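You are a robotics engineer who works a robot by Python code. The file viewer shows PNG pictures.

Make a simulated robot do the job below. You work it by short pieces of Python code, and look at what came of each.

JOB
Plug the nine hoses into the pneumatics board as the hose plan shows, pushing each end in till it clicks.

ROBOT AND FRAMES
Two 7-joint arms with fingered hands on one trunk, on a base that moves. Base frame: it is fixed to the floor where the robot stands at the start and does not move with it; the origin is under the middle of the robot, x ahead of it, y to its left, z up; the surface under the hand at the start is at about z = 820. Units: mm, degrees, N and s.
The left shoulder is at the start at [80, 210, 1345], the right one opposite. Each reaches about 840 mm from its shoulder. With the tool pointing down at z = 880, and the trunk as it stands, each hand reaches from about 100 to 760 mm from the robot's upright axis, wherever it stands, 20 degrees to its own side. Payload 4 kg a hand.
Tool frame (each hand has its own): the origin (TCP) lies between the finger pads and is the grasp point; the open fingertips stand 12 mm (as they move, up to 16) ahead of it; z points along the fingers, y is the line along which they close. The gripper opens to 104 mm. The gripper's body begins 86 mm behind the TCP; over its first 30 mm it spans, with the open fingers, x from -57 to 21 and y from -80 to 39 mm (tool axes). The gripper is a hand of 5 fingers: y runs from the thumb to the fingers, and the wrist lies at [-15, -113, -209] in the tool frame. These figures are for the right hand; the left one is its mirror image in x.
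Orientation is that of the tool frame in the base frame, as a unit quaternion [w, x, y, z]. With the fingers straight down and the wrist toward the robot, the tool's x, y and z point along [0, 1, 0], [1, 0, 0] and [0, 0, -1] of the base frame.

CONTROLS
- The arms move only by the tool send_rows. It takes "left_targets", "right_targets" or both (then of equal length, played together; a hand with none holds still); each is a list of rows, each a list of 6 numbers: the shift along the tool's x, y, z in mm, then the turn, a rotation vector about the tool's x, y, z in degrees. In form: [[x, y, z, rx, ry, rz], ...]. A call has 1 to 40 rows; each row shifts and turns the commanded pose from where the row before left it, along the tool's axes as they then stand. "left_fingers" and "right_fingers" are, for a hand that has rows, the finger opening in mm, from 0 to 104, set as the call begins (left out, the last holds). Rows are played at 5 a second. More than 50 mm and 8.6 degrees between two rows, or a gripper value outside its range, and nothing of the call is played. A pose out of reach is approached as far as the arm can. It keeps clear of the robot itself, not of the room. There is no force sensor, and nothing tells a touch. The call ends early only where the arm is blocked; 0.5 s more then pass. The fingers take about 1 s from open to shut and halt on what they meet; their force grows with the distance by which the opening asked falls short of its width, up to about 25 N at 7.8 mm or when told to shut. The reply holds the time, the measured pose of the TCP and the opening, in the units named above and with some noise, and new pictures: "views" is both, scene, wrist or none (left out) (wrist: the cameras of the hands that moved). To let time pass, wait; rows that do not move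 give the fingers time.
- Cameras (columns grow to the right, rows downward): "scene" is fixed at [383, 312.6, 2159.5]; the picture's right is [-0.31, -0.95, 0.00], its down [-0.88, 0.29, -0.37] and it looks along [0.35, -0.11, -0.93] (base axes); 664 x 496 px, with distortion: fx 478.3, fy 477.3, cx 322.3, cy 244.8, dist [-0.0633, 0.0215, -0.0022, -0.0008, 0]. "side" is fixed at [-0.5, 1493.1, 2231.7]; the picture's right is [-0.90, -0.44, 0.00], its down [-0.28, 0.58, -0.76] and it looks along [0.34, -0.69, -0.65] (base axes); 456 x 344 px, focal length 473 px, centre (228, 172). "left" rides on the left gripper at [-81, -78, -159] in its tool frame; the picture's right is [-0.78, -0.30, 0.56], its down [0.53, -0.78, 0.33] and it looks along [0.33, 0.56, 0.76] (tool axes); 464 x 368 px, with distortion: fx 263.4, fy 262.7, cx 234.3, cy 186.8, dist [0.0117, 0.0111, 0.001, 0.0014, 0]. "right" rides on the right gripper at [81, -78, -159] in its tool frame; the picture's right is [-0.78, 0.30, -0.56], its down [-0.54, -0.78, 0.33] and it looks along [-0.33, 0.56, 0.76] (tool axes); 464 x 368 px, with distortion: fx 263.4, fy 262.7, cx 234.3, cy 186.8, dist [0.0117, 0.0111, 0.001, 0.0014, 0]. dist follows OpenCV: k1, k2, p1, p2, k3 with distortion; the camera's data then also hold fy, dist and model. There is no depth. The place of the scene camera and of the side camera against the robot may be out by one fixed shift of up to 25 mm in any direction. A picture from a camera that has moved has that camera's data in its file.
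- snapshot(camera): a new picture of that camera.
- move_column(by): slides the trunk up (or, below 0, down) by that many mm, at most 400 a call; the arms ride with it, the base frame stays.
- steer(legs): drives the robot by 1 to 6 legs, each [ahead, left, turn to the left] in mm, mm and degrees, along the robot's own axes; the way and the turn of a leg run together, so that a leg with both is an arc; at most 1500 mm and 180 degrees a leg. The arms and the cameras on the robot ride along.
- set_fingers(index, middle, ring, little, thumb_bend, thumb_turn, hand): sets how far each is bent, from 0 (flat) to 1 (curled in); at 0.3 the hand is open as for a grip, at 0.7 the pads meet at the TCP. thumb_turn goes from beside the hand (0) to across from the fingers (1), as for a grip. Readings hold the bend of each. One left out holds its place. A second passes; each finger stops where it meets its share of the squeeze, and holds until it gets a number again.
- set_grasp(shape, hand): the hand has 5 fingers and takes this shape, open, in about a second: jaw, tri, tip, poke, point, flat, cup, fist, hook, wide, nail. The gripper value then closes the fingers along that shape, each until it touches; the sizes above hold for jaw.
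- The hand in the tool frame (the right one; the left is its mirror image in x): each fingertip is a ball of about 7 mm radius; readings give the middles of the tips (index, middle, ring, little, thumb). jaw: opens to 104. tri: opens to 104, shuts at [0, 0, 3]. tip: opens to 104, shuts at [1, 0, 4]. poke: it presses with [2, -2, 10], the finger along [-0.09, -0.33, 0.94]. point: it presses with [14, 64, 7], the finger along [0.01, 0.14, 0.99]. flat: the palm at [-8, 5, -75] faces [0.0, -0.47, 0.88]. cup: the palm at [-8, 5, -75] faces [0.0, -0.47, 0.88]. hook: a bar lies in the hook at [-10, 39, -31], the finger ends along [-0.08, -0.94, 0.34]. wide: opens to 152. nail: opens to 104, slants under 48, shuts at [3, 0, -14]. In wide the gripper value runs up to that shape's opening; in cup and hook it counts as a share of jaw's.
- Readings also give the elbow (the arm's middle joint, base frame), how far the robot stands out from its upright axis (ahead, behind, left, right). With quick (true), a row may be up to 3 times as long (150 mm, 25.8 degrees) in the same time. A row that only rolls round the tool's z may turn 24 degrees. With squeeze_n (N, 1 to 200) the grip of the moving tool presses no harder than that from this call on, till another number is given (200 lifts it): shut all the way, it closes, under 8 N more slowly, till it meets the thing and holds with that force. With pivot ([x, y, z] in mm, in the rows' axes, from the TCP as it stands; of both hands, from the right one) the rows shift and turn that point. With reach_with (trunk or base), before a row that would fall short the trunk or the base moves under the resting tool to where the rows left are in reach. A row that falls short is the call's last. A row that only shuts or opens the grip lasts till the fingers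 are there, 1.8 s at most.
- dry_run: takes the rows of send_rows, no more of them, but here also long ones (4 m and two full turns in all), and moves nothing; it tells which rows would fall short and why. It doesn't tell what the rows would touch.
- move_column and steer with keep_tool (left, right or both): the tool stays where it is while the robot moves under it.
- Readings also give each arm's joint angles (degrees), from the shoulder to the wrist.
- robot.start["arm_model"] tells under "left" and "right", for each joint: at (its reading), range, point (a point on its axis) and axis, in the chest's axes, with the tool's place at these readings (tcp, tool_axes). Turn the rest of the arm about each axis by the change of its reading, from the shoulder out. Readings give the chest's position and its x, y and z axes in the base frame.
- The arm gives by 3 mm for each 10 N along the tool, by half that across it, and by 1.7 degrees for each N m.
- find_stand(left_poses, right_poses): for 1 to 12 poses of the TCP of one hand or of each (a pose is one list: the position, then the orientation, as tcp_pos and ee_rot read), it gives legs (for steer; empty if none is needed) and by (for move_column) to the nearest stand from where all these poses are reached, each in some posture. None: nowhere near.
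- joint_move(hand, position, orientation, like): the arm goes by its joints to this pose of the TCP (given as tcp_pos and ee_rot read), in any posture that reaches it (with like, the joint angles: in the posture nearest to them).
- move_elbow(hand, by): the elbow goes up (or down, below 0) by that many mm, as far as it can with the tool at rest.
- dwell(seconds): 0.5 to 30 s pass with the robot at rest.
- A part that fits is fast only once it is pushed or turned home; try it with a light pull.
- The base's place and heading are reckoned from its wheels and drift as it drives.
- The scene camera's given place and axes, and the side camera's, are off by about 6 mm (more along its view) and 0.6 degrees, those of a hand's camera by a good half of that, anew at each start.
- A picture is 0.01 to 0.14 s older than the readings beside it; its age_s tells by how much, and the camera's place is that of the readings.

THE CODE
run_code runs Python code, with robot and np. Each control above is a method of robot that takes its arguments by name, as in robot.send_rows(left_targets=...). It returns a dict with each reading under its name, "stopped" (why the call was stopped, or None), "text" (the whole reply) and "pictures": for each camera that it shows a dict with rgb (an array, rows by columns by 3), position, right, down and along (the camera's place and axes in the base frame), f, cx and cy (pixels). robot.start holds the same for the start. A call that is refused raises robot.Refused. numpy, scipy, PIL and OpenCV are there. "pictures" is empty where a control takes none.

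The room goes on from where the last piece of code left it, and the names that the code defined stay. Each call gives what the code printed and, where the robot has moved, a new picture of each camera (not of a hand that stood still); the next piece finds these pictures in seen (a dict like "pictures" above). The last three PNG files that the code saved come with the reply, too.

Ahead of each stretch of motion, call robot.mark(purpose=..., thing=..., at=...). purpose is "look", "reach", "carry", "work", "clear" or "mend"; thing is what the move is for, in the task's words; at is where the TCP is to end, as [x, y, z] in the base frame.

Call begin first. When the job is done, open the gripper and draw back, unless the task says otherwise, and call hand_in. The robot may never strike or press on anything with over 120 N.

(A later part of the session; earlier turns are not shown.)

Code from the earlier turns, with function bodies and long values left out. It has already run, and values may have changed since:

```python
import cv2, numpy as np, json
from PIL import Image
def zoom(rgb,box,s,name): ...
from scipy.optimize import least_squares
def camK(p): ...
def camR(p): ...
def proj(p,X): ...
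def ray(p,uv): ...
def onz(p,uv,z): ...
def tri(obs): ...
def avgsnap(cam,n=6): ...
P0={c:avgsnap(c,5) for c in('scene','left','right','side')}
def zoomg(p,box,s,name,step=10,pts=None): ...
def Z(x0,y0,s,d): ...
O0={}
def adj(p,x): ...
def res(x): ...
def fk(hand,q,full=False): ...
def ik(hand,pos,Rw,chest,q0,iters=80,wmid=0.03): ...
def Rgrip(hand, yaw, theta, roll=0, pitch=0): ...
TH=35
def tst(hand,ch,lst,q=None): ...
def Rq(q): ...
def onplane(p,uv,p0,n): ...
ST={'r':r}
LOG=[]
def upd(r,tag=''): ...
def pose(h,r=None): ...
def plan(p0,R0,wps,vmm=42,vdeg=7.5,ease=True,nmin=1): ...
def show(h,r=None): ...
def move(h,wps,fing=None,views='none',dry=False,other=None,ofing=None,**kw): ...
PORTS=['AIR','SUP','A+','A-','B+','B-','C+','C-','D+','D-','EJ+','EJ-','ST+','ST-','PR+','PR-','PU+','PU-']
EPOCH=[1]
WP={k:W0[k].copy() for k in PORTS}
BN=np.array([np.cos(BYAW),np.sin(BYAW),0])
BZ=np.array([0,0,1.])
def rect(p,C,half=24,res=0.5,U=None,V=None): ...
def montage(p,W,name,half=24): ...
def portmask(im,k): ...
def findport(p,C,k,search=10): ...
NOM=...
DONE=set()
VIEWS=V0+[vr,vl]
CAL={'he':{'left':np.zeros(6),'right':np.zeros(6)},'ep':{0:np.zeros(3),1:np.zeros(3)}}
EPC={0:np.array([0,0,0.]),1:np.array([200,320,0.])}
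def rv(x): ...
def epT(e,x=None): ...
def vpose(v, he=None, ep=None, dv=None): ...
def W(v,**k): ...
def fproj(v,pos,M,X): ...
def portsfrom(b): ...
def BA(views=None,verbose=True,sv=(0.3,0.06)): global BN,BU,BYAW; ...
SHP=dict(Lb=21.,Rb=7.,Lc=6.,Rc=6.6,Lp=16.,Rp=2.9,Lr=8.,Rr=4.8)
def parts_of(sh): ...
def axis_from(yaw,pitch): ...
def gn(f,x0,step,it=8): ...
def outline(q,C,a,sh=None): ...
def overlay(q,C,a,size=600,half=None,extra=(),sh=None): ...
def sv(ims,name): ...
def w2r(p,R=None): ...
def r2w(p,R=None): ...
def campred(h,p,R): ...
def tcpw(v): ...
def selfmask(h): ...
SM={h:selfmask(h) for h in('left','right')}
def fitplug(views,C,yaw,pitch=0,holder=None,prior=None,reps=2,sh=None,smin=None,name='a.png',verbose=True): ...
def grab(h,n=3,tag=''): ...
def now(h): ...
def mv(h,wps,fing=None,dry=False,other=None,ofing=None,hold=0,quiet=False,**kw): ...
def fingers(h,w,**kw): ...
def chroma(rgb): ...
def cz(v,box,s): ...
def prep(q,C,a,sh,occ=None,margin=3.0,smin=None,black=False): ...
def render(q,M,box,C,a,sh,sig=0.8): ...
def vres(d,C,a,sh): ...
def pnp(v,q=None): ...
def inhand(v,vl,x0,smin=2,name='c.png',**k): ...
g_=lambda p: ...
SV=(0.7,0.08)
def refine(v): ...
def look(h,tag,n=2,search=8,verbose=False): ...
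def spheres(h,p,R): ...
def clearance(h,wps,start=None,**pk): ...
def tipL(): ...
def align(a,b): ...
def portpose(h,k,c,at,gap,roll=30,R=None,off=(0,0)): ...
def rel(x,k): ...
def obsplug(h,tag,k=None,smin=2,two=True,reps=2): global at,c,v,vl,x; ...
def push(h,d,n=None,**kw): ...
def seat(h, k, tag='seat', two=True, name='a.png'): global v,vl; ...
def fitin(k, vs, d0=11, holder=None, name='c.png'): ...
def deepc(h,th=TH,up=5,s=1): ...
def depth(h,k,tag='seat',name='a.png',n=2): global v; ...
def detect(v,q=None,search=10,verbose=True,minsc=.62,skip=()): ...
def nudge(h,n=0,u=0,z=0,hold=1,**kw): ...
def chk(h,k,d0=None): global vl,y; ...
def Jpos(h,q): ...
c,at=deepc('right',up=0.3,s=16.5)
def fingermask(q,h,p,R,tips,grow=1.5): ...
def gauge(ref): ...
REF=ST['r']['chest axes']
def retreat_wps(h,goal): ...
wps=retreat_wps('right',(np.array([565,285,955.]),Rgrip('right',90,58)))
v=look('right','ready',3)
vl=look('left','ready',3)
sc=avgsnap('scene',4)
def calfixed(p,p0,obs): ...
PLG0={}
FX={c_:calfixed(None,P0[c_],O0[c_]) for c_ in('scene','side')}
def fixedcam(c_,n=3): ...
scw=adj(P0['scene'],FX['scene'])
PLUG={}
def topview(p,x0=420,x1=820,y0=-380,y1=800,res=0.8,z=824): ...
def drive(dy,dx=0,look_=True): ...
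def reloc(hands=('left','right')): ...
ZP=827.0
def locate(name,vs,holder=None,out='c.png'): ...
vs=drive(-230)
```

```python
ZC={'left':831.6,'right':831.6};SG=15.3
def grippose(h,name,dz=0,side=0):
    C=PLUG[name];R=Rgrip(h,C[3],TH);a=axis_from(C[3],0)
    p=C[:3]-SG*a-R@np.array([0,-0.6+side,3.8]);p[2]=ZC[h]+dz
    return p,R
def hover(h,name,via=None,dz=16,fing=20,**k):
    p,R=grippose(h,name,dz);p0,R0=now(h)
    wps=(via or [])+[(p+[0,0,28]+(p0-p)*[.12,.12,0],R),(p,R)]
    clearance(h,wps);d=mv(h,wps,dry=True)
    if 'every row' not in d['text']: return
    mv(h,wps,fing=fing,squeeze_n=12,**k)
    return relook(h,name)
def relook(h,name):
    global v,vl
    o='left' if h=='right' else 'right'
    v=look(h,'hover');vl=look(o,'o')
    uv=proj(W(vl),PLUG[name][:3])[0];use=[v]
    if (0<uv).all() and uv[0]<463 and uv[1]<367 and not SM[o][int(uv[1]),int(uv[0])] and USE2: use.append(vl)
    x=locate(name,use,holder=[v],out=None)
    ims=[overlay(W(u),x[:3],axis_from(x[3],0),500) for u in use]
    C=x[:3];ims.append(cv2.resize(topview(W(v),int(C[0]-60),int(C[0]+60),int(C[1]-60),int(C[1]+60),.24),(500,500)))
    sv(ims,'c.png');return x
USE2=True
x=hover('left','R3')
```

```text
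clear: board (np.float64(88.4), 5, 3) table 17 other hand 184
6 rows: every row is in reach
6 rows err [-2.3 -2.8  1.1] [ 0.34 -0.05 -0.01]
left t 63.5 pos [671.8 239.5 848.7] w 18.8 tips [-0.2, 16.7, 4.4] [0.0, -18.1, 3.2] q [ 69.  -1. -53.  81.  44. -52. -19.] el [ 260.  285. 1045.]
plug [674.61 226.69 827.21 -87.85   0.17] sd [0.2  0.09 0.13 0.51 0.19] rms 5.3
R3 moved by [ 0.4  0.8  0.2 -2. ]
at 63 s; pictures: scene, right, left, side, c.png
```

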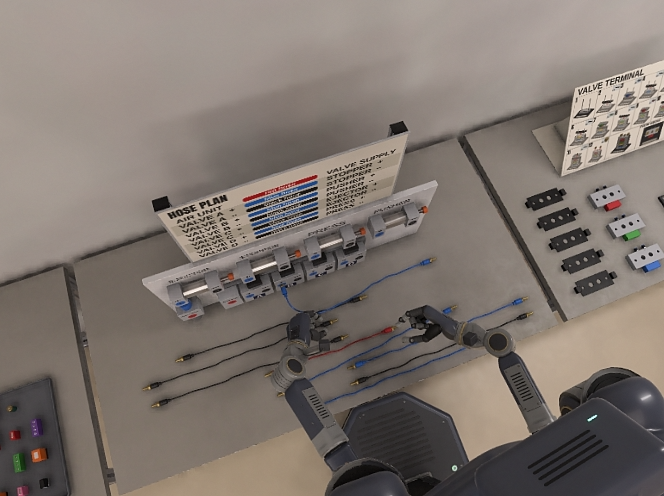

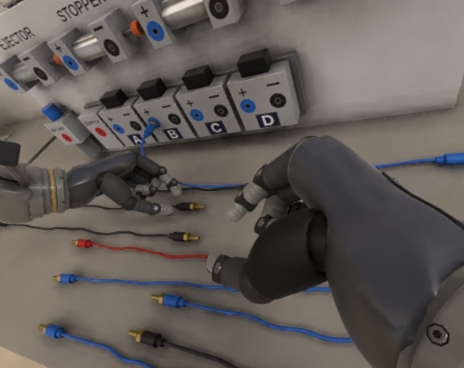

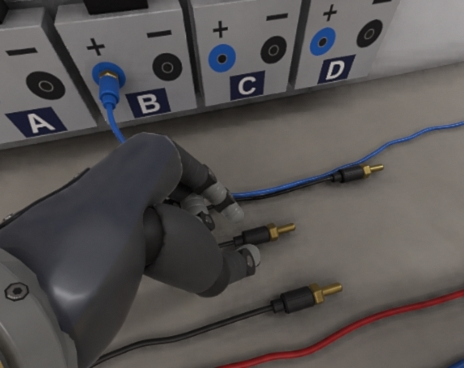

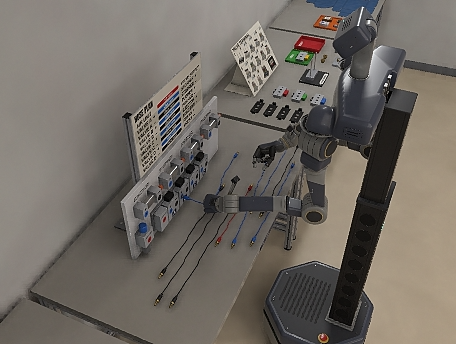

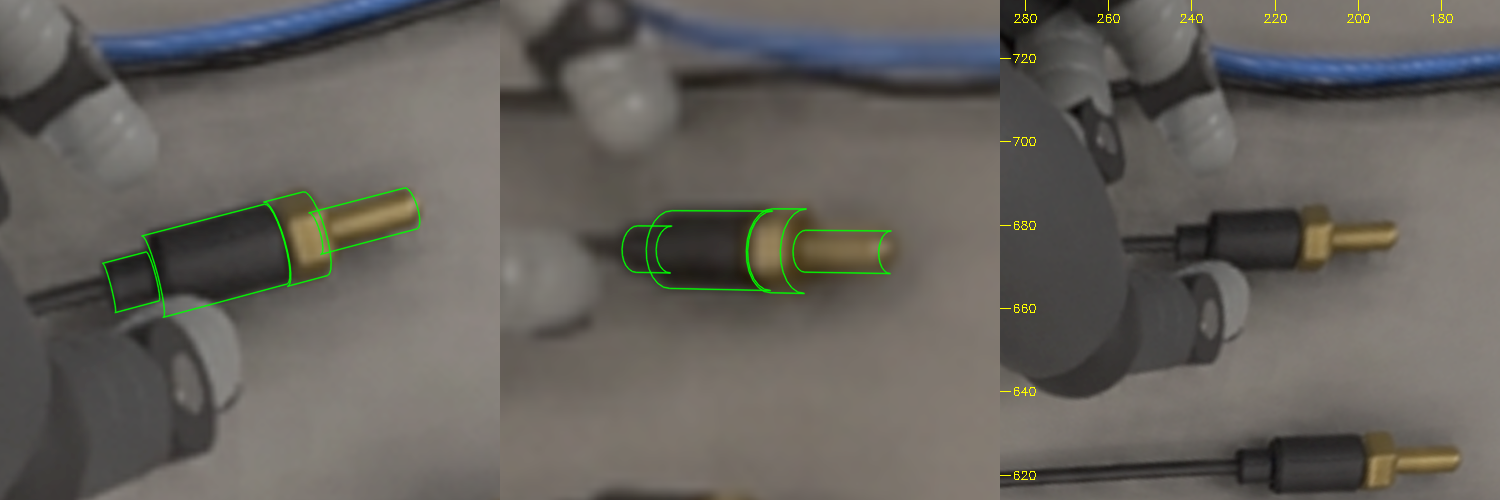

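```python
def descend(h,name,dz=-0.4):
    global v,vl,x,c,at,REF
    REF=ST['r']['chest axes'];p,R=grippose(h,name,dz)
    mv(h,[(p,R)],vmm=7,ease=False);gauge(REF)
    o='left' if h=='right' else 'right'
    v=look(h,'down');vl=look(o,'o');print('tcp',np.round(now(h)[0]-p,1),'z',round(now(h)[0][2],1))
    x,c,at=inhand(v,vl if USE2 else None,np.r_[PLUG[name],0],smin=None,prior=lambda x:np.array([(x[2]-ZP)/.15,x[4]/.2]))
descend('left','R3')
```

```text
3 rows err [-0.1 -2.6  0. ] [ 0.18 -0.07 -0.21]
left t 64.4 pos [675.  240.4 831.2] w 18.8 tips [-0.2, 16.7, 4.4] [-0.4, -18.2, 2.8] q [ 67.   2. -54.  76.  49. -51. -22.] el [ 266.  299. 1044.]
tilt x1e4: 1  side 0 [202.2, 85.8, 1344.9]
tcp [0.9 0.1 1.3] z 832.5
plug [674.74 226.83 827.25 -88.33   0.18] sd [0.19 0.09 0.13 0.46 0.19] rms 5.1
in hand [-11.2  -1.3  14.2] theta 34.7 yaw -0.5 below tips 2.5 ahead 15.1 side -0.6 sep 34.9
at 64 s; pictures: scene, left, side, c.png
```

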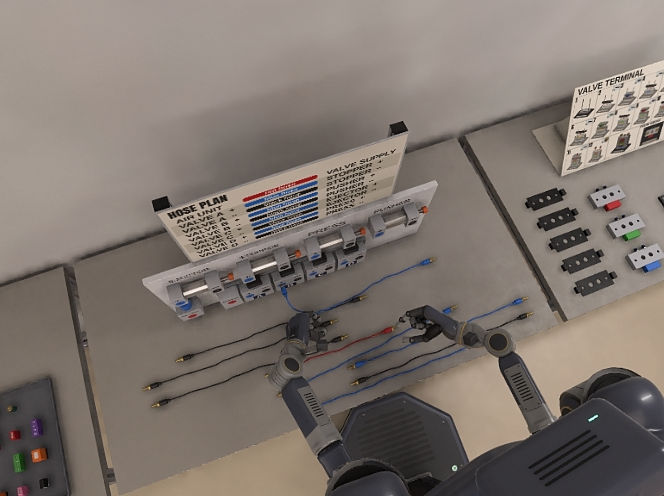

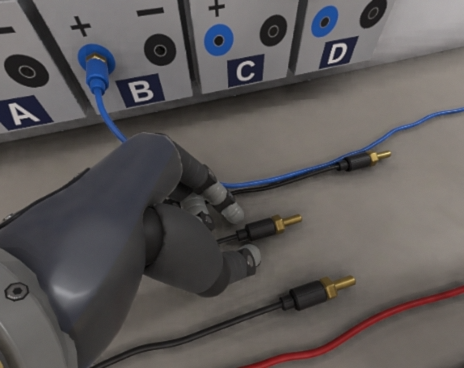

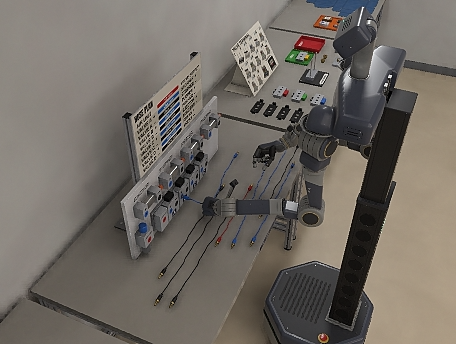

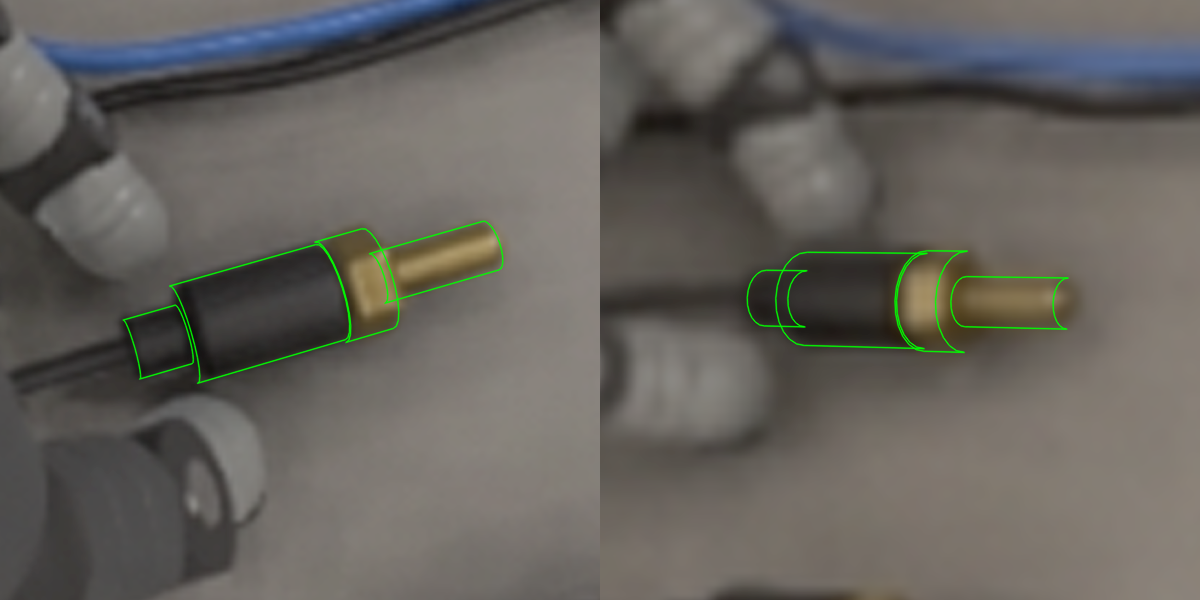

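```python
for h in('left','right'):
    A=np.array([u['R'].T@(u['position']-u['tcp']) for u in {u['t']:u for u in VIEWS if u['hand']==h and 't' in u}.values()]);print(h,len(A),np.round(np.median(A,0),1),np.round(A.std(0),1),NOM[h][0])
def close(h,n=12):
    r=upd(robot.send_rows(**{h+'_targets':[[0]*6]*4,h+'_fingers':0},squeeze_n=n,views='none'),'close')
    if min(r[h+'_bend'][1:4])<0.955: r=upd(robot.dwell(seconds=0.5),'dwell')
    show(h);print(r[h+'_bend'])
def lift(h,dz=14,off=(0,0)):
    p0,R0=now(h);mv(h,[(p0+[off[0],off[1],dz],R0)],vmm=6,ease=False)
close('left')
robot.mark(purpose="carry",thing="second black hose, right end, to valve B -",at=list(w2r(WP['B-']-33*BN)))
lift('left')
obsplug('left','lifted',smin=None)
```

```text
left 34 [ -81.2  -80.5 -157.9] [1.  1.  0.6] [ -82.   -81.4 -157.5]
right 40 [  81.7  -79.3 -159.6] [1.2 1.1 1.1] [  82.   -78.2 -160.1]
left t 66.2 pos [675.2 242.2 832.8] w 0.0 tips [-2.9, 3.9, 3.9] [-0.6, -11.8, 3.4] q [ 67.   2. -54.  76.  49. -51. -22.] el [ 269.  302. 1044.]
[0.69, 0.99, 1.0, 1.0, 0.68, 1.0]
3 rows err [-1.4 -1.2 -2.1] [0.18 0.03 0.08]
left t 67.3 pos [673.8 241.  844.7] w 0.0 tips [-3.7, -1.2, 3.6] [2.9, -4.7, 2.7] q [ 67.   2. -53.  79.  47. -53. -20.] el [ 267.  295. 1042.]
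plug [668.08 228.71 837.46 -73.9   14.94] sd [ 2.19  1.97  4.93  5.64 15.1 ] rms 3.9
in hand [-7.8 -7.4 15.5] theta 19.5 yaw 13.5 below tips 8.9 ahead 9.7 side -4.5 sep 3.5
at 68 s; pictures: scene, left, side, c.png
```

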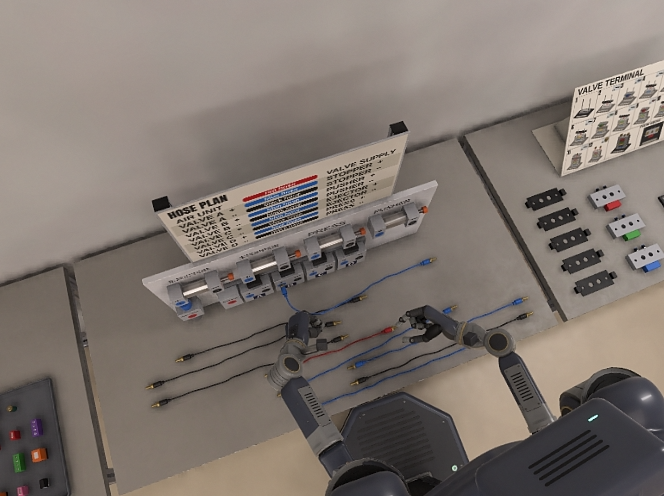

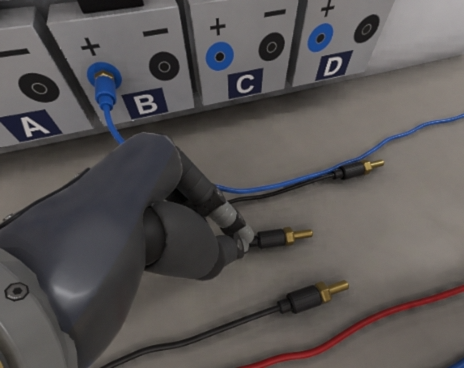

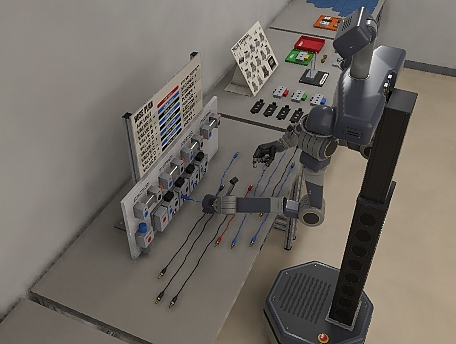

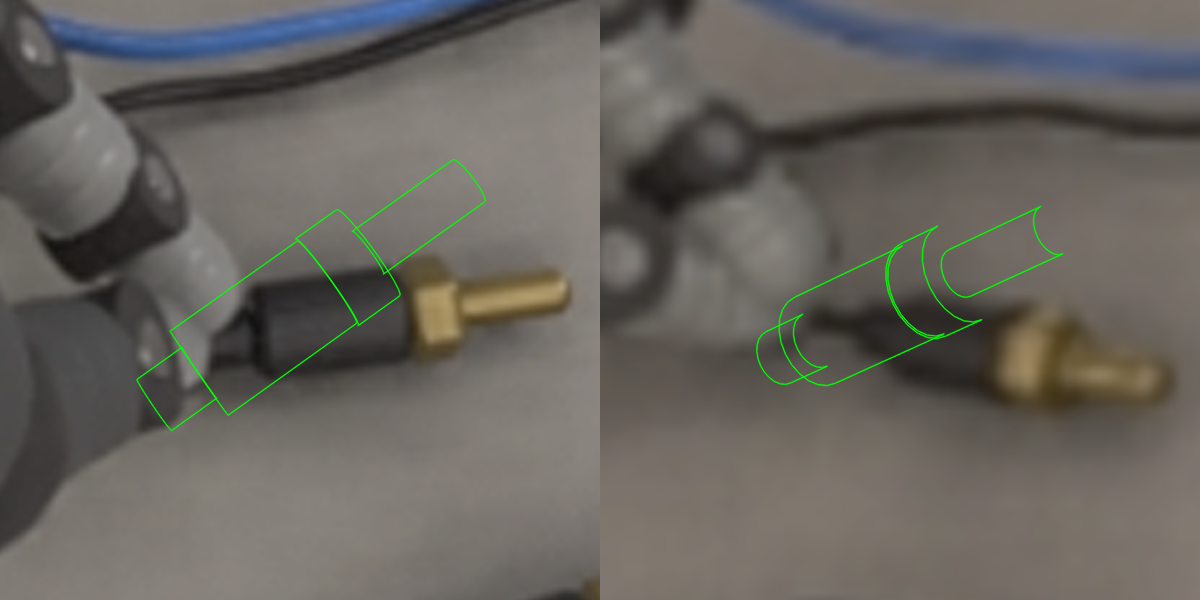

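```python
robot.mark(purpose="mend",thing="second black hose, right end: grip by its body",at=[670,217,832])
r=fingers('left',22)
for h,o in(('left',(-81.2,-80.5,-157.9)),('right',(81.7,-79.0,-159.7))): NOM[h]=(np.array(o),NOM[h][1])
def goldblobs(u,box=None,minarea=6):
    f=u['rgb'].astype(float);m=((f[...,0]-f[...,2])/(f[...,0]+f[...,2]+6)>0.24)&((f[...,0]-f[...,1])/(f[...,0]+f[...,1]+6)<0.17)&(f[...,0]>45)
    n,lab,st,cen=cv2.connectedComponentsWithStats(m.astype(np.uint8));return [(cen[i],np.argwhere(lab==i)[:,::-1]) for i in range(1,n) if st[i,4]>=minarea]
def guess(name,u,radius=45):
    q=W(u) if 'hand' in u else u;C=PLUG[name];G=C[:3]+19*axis_from(C[3],0);best=None
    for cen,pts in goldblobs(u):
        X=onz(q,cen,ZP)
        if np.linalg.norm(X-G)<radius and (best is None or np.linalg.norm(X-G)<best[0]): best=(np.linalg.norm(X-G),X,pts)
    if best is None: print('no gold near',name);return
    # best yaw by template
    X=best[1];sc=[]
    for yaw in np.arange(-60,61,6)+C[3]:
        a=axis_from(yaw,0);d=prep(q,X-18.5*a,a,SHP,None,margin=6) if yaw==C[3]-60 else d
        sc.append(yaw)
    d=prep(q,X-18.5*axis_from(C[3],0),axis_from(C[3],0),dict(SHP,Rb=22,Rc=16,Rp=16),None,margin=3)
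    e=[(vres(d,X-18.5*axis_from(yw,0),axis_from(yw,0),SHP)**2).sum() for yw in sc];yaw=sc[int(np.argmin(e))]
    PLUG[name]=np.r_[X-18.5*axis_from(yaw,0),yaw];print('guess',name,np.round(PLUG[name],1))
v=look('left','x');guess('R3',v)
x=relook('left','R3')
```

```text
left t 68.8 pos [673.8 241.  844.5] w 21.4 tips [-1.2, 18.2, 4.3] [-0.4, -18.2, 2.5] q [ 67.   2. -53.  79.  47. -53. -20.] el [ 264.  300. 1047.]
guess R3 [671.  215.8 827.  -99.9]
plug [670.53 218.36 827.23 -97.54   0.14] sd [0.18 0.1  0.13 0.47 0.19] rms 4.8
R3 moved by [-0.4  2.5  0.2  2.3]
at 69 s; pictures: scene, left, side, c.png
```

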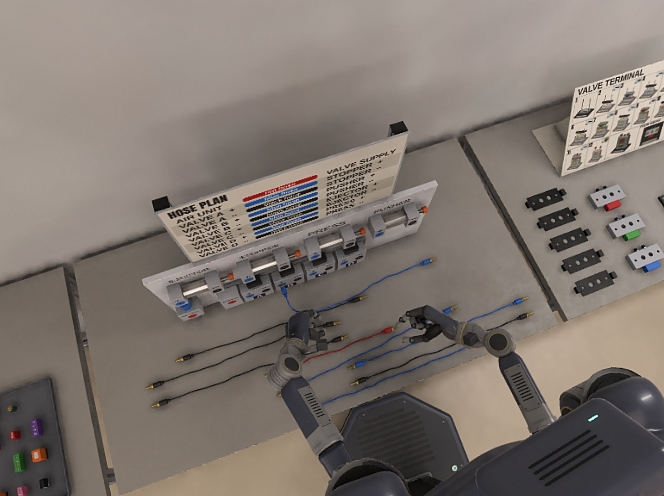

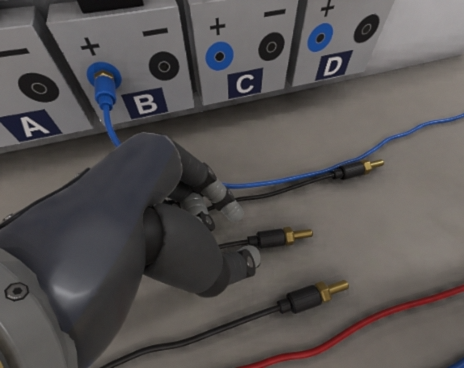

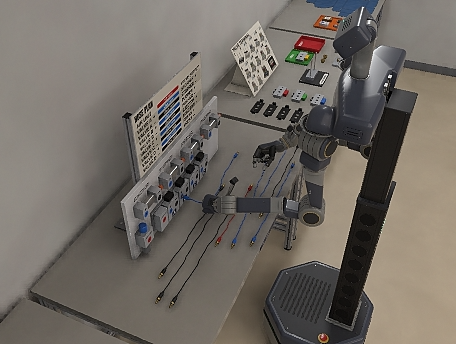

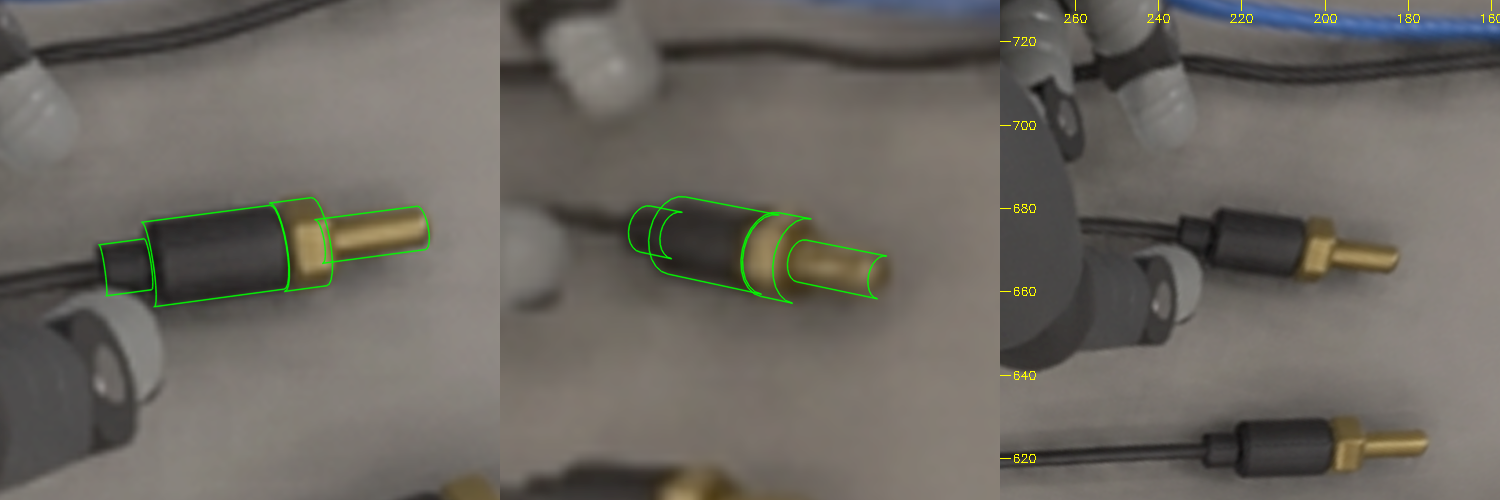

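```python
SG=1.5
descend('left','R3')
close('left')
robot.mark(purpose="carry",thing="second black hose, right end, to valve B -",at=list(w2r(WP['B-']-25*BN)))
lift('left')
obsplug('left','lifted',smin=None)
```

```text
4 rows err [-0.2  1.4  1.5] [ 0.12  0.15 -0.03]
left t 70.1 pos [671.9 222.2 832.7] w 21.9 tips [-1.2, 18.2, 4.3] [-1.7, -17.9, 3.9] q [ 65.   9. -60.  72.  56. -53. -25.] el [ 284.  335. 1048.]
tilt x1e4: 4  side -3 [201.7, 86.2, 1343.6]
tcp [-0.2  2.2  1.8] z 833.0
plug [670.16 218.27 827.26 -97.07   0.2 ] sd [0.18 0.1  0.13 0.47 0.19] rms 5.5
in hand [-1.6 -0.5  8.1] theta 34.8 yaw 0.3 below tips 3.3 ahead 2.4 side -0.7 sep 36.1
left t 71.9 pos [671.7 218.1 836.3] w 3.0 tips [-3.2, 8.9, 4.9] [2.4, -11.0, 3.2] q [ 65.   9. -60.  72.  56. -53. -25.] el [ 281.  335. 1046.]
[0.68, 0.99, 1.0, 1.0, 0.67, 1.0]
3 rows err [ 0.1  0.6 -4.9] [ 0.25  0.22 -0.08]
left t 73.0 pos [671.8 218.7 845.4] w 1.6 tips [-2.0, 2.8, 2.3] [0.8, -7.6, 2.0] q [ 65.   8. -59.  75.  54. -55. -23.] el [ 281.  333. 1045.]
plug [ 666.05  199.4   837.86 -100.35   80.18] sd [0.12 0.1  0.26 2.29 0.47] rms 7.0
in hand [-13.7  -2.7  19.5] theta -45.2 yaw -0.6 below tips 21.5 ahead -3.0 side -0.3 sep 10.4
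at 73 s; pictures: scene, left, side, c.png
```

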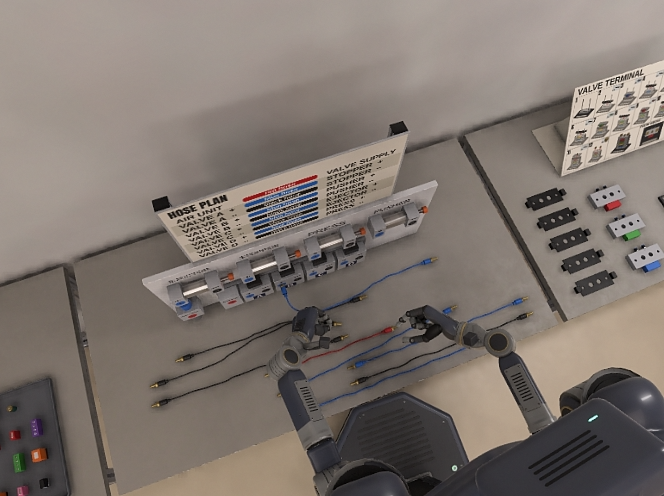

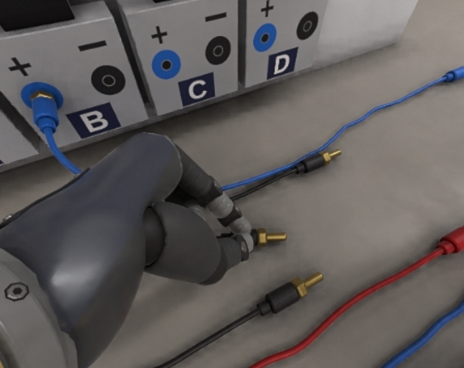

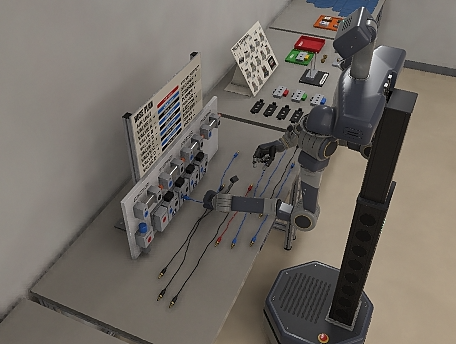

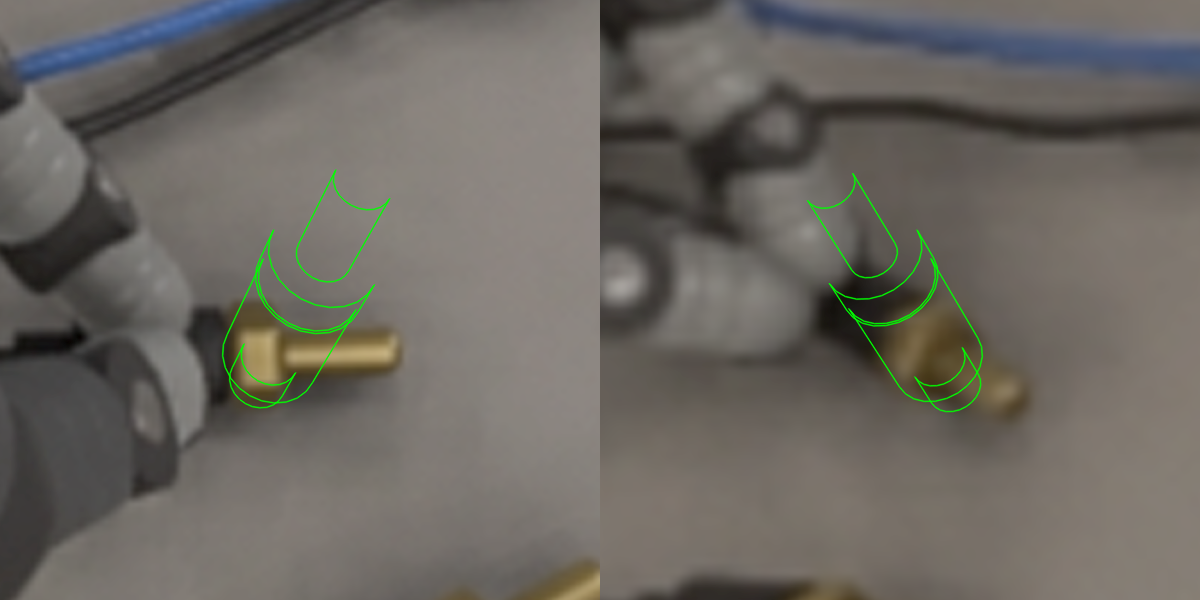

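```python
zoomg(g_(vl),(70,130,230,250),8,'a.png',20)
scw=fixedcam('scene');Image.fromarray(topview(scw,560,820,50,800,.55)).save('b.png')
for tag,l in LOG[-9:]: print(tag,l['t'],l['left_tcp_pos'],l['left_gripper_width'],l['left_bend'],l['left_fingertips'][0],l['left_fingertips'][4],l['chest axes'][0][2])
```

```text
move left 64.4 [675.0, 240.4, 831.2] 18.8 [0.62, 0.93, 0.95, 0.96, 0.62, 1.0] [-0.2, 16.7, 4.4] [-0.4, -18.2, 2.8] -0.0011
close 65.7 [674.3, 242.6, 832.6] 0.0 [0.68, 0.95, 0.98, 0.98, 0.68, 1.0] [-2.0, 5.1, 4.8] [-1.3, -12.5, 3.9] -0.0009
dwell 66.2 [675.2, 242.2, 832.8] 0.0 [0.69, 0.99, 1.0, 1.0, 0.68, 1.0] [-2.9, 3.9, 3.9] [-0.6, -11.8, 3.4] -0.0007
move left 67.3 [673.8, 241.0, 844.7] 0.0 [0.72, 0.99, 1.0, 1.0, 0.7, 1.0] [-3.7, -1.2, 3.6] [2.9, -4.7, 2.7] -0.0012
fingers 68.8 [673.8, 241.0, 844.5] 21.4 [0.61, 0.93, 0.95, 0.96, 0.62, 1.0] [-1.2, 18.2, 4.3] [-0.4, -18.2, 2.5] -0.0012
move left 70.1 [671.9, 222.2, 832.7] 21.9 [0.61, 0.93, 0.95, 0.96, 0.62, 1.0] [-1.2, 18.2, 4.3] [-1.7, -17.9, 3.9] -0.0008
close 71.4 [670.6, 221.0, 832.9] 4.4 [0.69, 0.95, 0.98, 0.99, 0.67, 1.0] [-9.6, 6.1, 3.4] [-0.1, -12.0, 2.9] -0.0006
dwell 71.9 [671.7, 218.1, 836.3] 3.0 [0.68, 0.99, 1.0, 1.0, 0.67, 1.0] [-3.2, 8.9, 4.9] [2.4, -11.0, 3.2] -0.0001
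move left 73.0 [671.8, 218.7, 845.4] 1.6 [0.71, 1.0, 1.0, 1.0, 0.68, 1.0] [-2.0, 2.8, 2.3] [0.8, -7.6, 2.0] -0.0012
at 73 s; pictures: a.png, b.png
```

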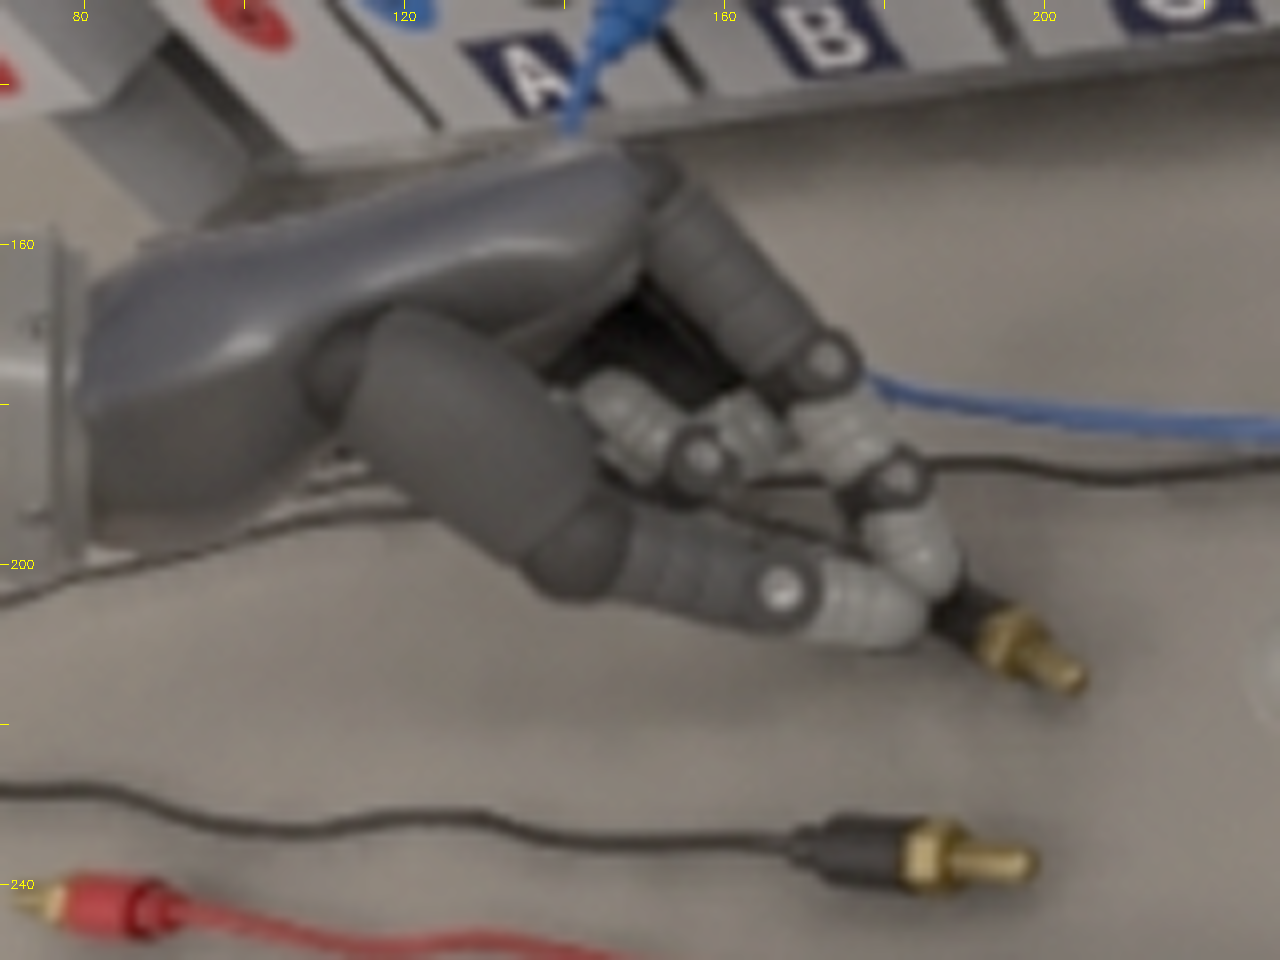

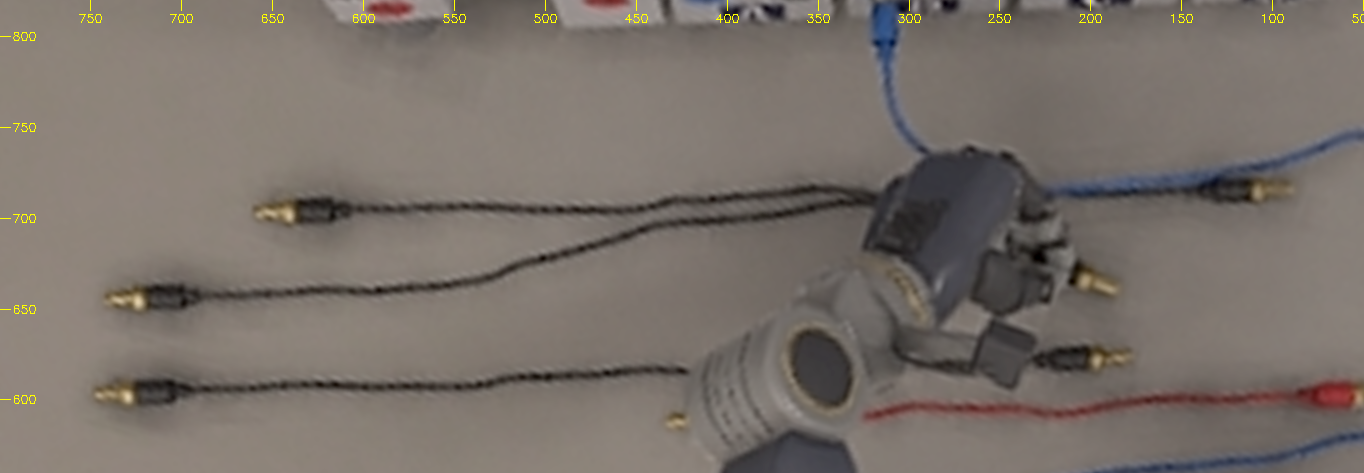

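```python
robot.mark(purpose="mend",thing="second black hose, right end: grip anew, lightly",at=[668,212,832])
r=fingers('left',22)
v=look('left','x');guess('R3',v)
x=relook('left','R3')
```

```text
left t 74.2 pos [671.8 218.6 845.1] w 21.8 tips [-0.2, 17.8, 4.6] [-0.7, -20.0, 2.8] q [ 65.   8. -59.  75.  54. -55. -23.] el [ 281.  333. 1045.]
guess R3 [ 674.2  213.3  827.  -115.5]
plug [ 673.99  215.47  827.27 -112.44    0.17] sd [0.17 0.11 0.13 0.48 0.19] rms 6.0
R3 moved by [-0.2  2.2  0.3  3.1]
at 74 s; pictures: scene, left, side, c.png
```

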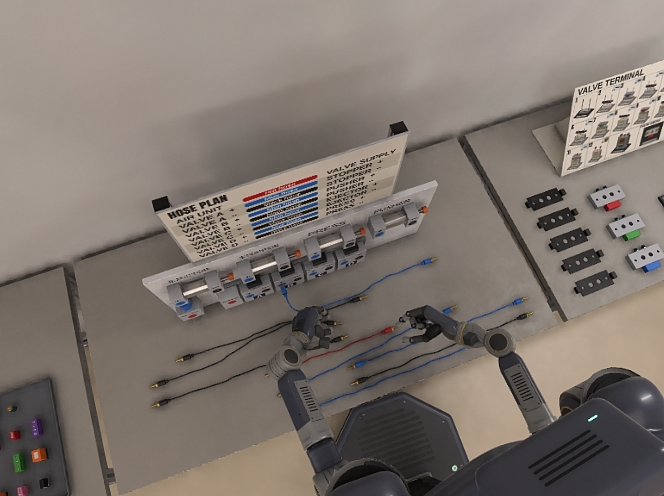

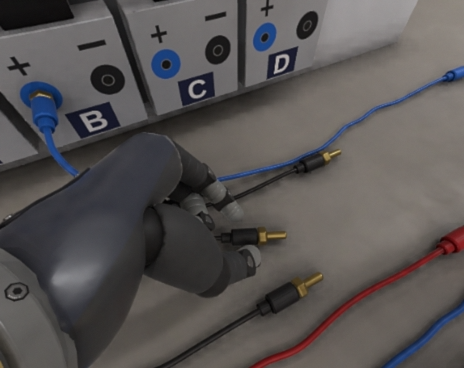

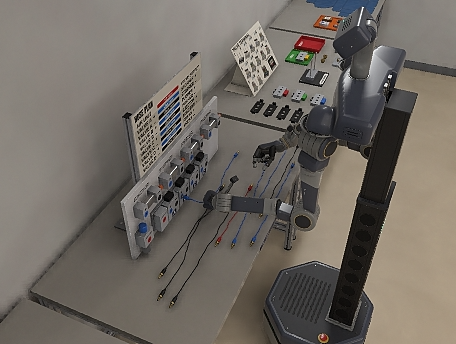

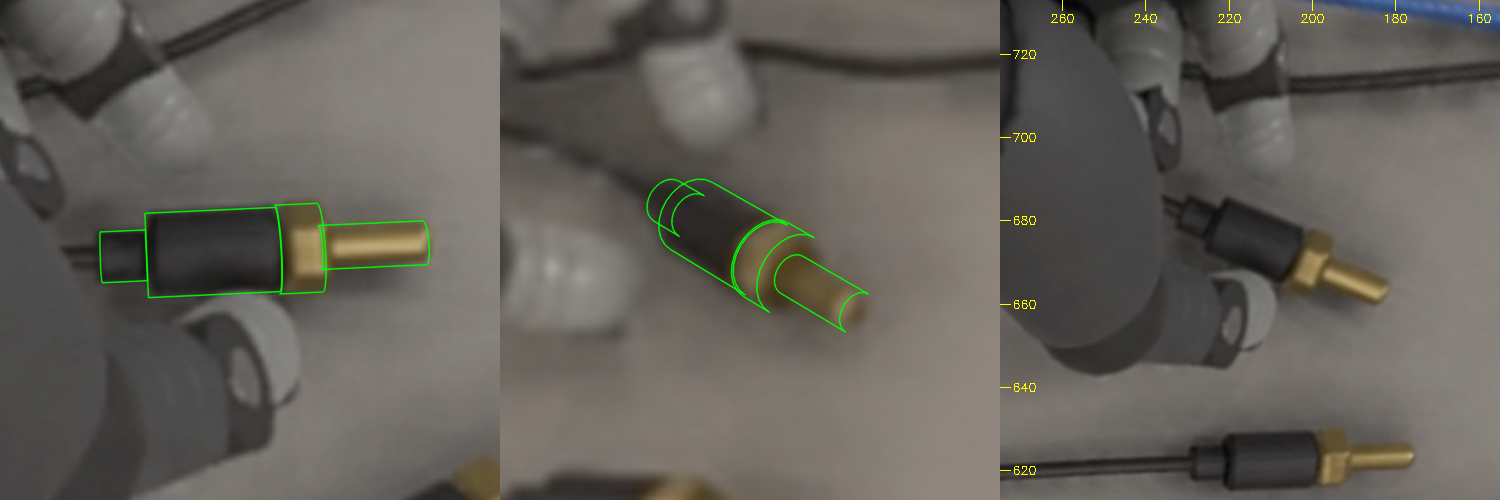

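```python
def clearance(h,wps,start=None,skip=(),**pk):
    p,R=start or now(h);rows=plan(p,R,wps,**pk);best=(1e9,);bt=1e9;bo=1e9;bp=(1e9,'')
    o='left' if h=='right' else 'right';Xo,ro=spheres(o,*now(o))
    for i,row in enumerate(rows):
      for sub in(.5,1):
        pp=p+R@row[:3]*sub;RR=R@rv(np.array(row[3:])*sub);X,rad=spheres(h,pp,RR)
        d=-(X-WP['B+'])@BN;dz=np.maximum(X[:,2]-1080,0)
        dd=np.minimum(np.hypot(np.maximum(d,0),dz),d+58)-rad
        if dd.min()<best[0]: best=(round(float(dd.min()),1),i,int(dd.argmin()))
        bt=min(bt,(X[:,2]-rad-820.5).min());bo=min(bo,(np.linalg.norm(X[:,None]-Xo[None],axis=2)-rad[:,None]-ro[None]).min())
        for k in DONE:
            if k in skip: continue
            D=X-WP[k];s_=np.clip(-D@BN,0,36);e=np.linalg.norm(D+np.outer(s_,BN),axis=1)-rad-6.5
            if e.min()<bp[0]: bp=(round(float(e.min()),1),k,i,int(e.argmin()))
      p,R=pp,RR
    print('clear: board',best,'table %.0f other hand %.0f'%(bt,bo),'plugs',bp)
    return min(best[0],bo,bp[0])
ZC={'left':832.4,'right':832.2};SG=0.5
clearance('left',[grippose('left','R3')])
descend('left','R3',0)
```

```text
clear: board (58.8, 1, 9) table 2 other hand 184 plugs (34.1, 'B+', 1, 9)
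3 rows err [ 0.3 -0.1 -0.1] [ 0.12 -0.14 -0.16]
left t 75.3 pos [676.3 216.5 832.3] w 22.0 tips [-0.2, 17.8, 4.6] [-1.2, -18.0, 2.3] q [ 53.  21. -59.  62.  70. -58. -34.] el [ 330.  386. 1059.]
tilt x1e4: -1  side -1 [202.5, 85.2, 1344.9]
tcp [-0.1  0.7  0.5] z 832.9
plug [ 673.97  215.3   827.26 -112.9     0.18] sd [0.16 0.11 0.13 0.47 0.19] rms 5.7
in hand [ 0.4 -0.2  6.6] theta 34.9 yaw -0.5 below tips 3.2 ahead 0.9 side -0.1 sep 35.8
at 75 s; pictures: scene, left, side, c.png
```

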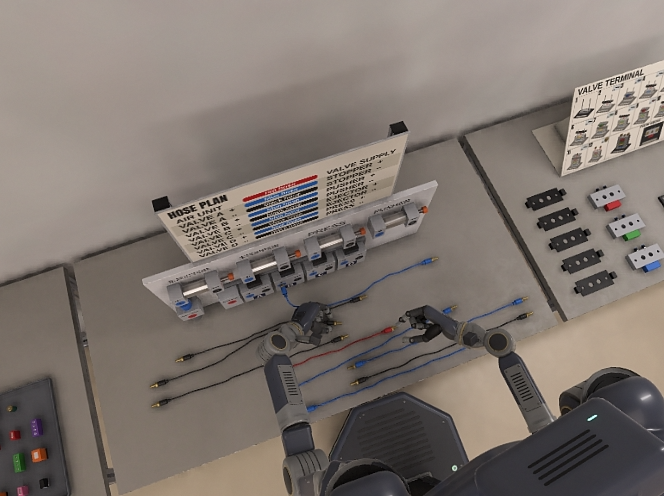

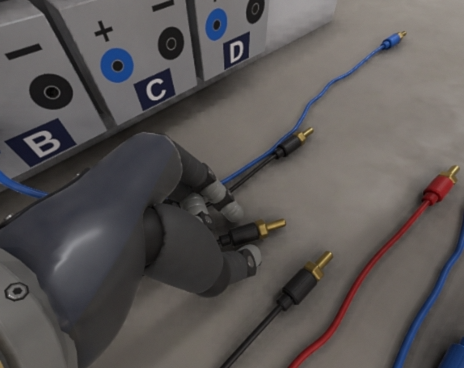

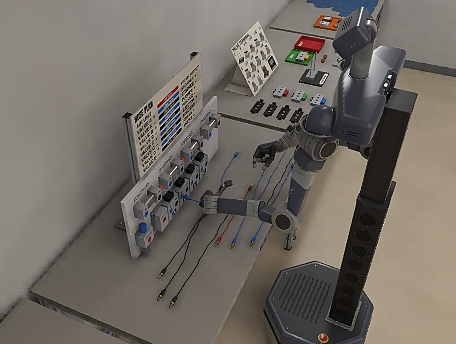

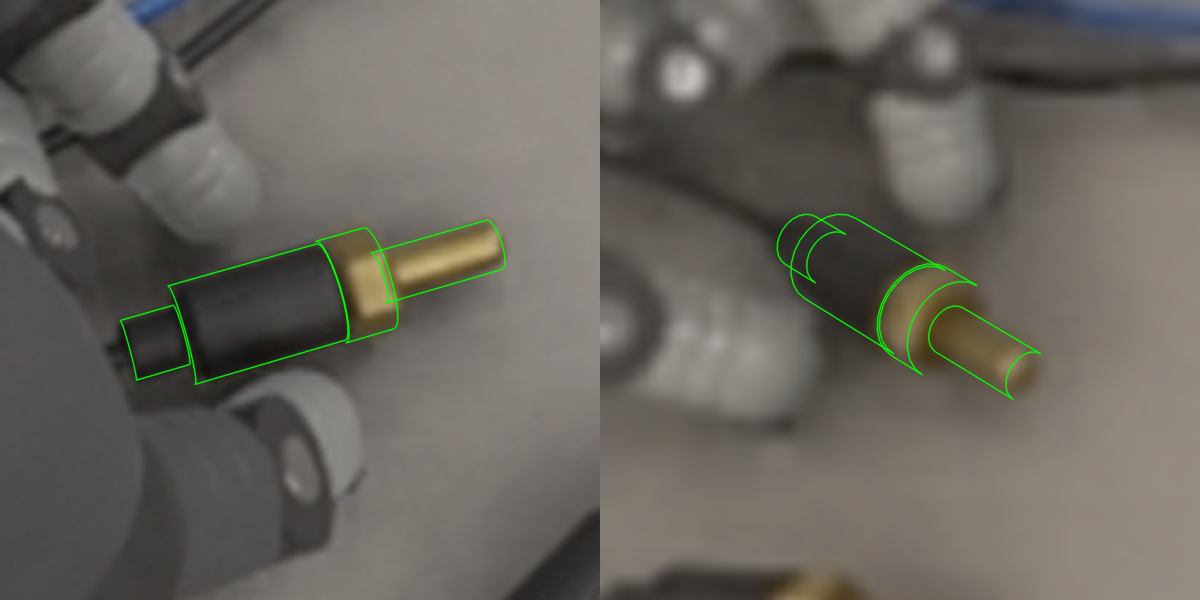

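```python
r=upd(robot.send_rows(left_targets=[[0]*6],left_fingers=0,squeeze_n=5,views='none'),'close');show('left');print(r['left_bend']);gauge(REF)
obsplug('left','closed',smin=None);print(now('left')[0])
```

```text
left t 76.0 pos [676.1 216.5 832.7] w 6.9 tips [-0.7, 11.6, 4.2] [-1.3, -15.6, 3.4] q [ 54.  21. -59.  62.  70. -58. -34.] el [ 330.  386. 1059.]
[0.64, 0.93, 0.95, 0.96, 0.66, 1.0]
tilt x1e4: 2  side -1 [202.1, 85.3, 1344.9]
plug [ 672.95  215.66  828.52 -112.83    0.97] sd [0.18 0.17 0.38 0.57 0.93] rms 5.9
in hand [-0.1 -1.1  5.4] theta 34.1 yaw -0.5 below tips 1.9 ahead 0.2 side 0.9 sep 27.2
[675.16022167 218.22546238 832.911812  ]
at 76 s; pictures: scene, left, side, c.png
```

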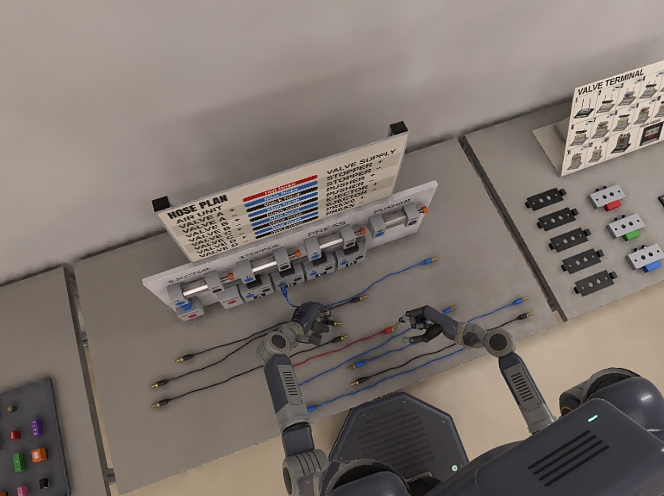

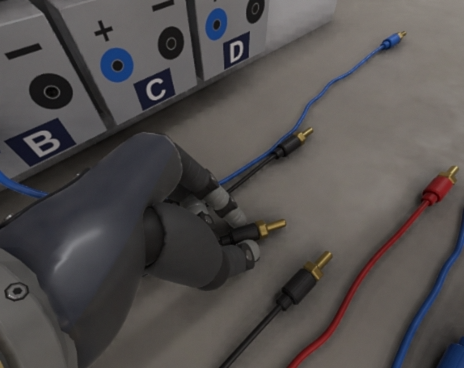

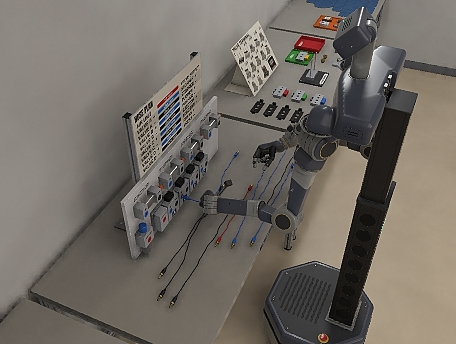

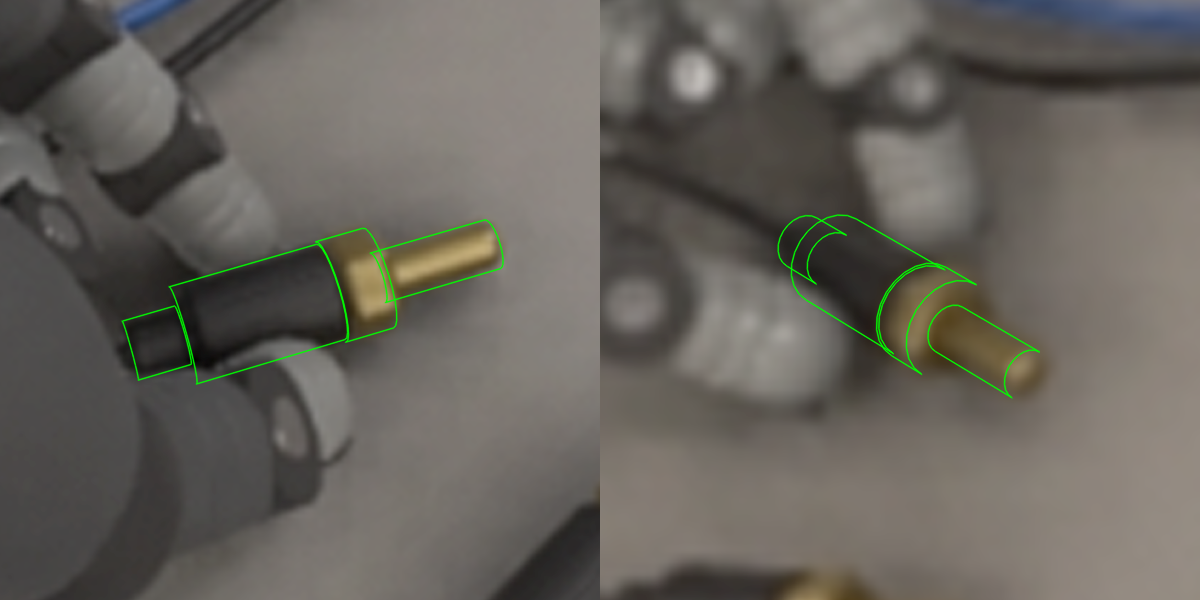

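```python
r=upd(robot.dwell(seconds=0.5),'dwell');show('left');print(r['left_bend']);gauge(REF)
robot.mark(purpose="carry",thing="second black hose, right end, to valve B -",at=list(w2r(WP['B-']-17*BN)))
lift('left');print(ST['r']['left_bend'])
obsplug('left','lifted',smin=None);print(now('left')[0])
```

```text
left t 76.5 pos [676.1 216.7 832.5] w 3.4 tips [-0.2, 10.3, 5.4] [-1.7, -14.4, 4.0] q [ 54.  21. -59.  62.  70. -58. -34.] el [ 330.  386. 1059.]
[0.65, 0.95, 0.97, 0.98, 0.67, 1.0]
tilt x1e4: 1  side -2 [202.1, 85.3, 1344.8]
3 rows err [-0.9 -0.4 -0.9] [0. 0. 0.]
left t 77.7 pos [675.2 216.3 845.6] w 2.7 tips [-0.2, 10.3, 5.4] [-0.3, -13.9, 4.7] q [ 55.  21. -60.  65.  68. -59. -32.] el [ 325.  383. 1060.]
[0.64, 0.97, 0.99, 1.0, 0.67, 1.0]
plug [ 672.29  214.97  839.53 -116.49    2.16] sd [0.19 0.21 0.45 0.61 1.02] rms 5.6
in hand [ 0.6 -1.3  7.4] theta 33.0 yaw -4.0 below tips 2.4 ahead 0.5 side 0.5 sep 24.2
[674.89135806 217.95616575 845.89644393]
at 78 s; pictures: scene, left, side, c.png
```

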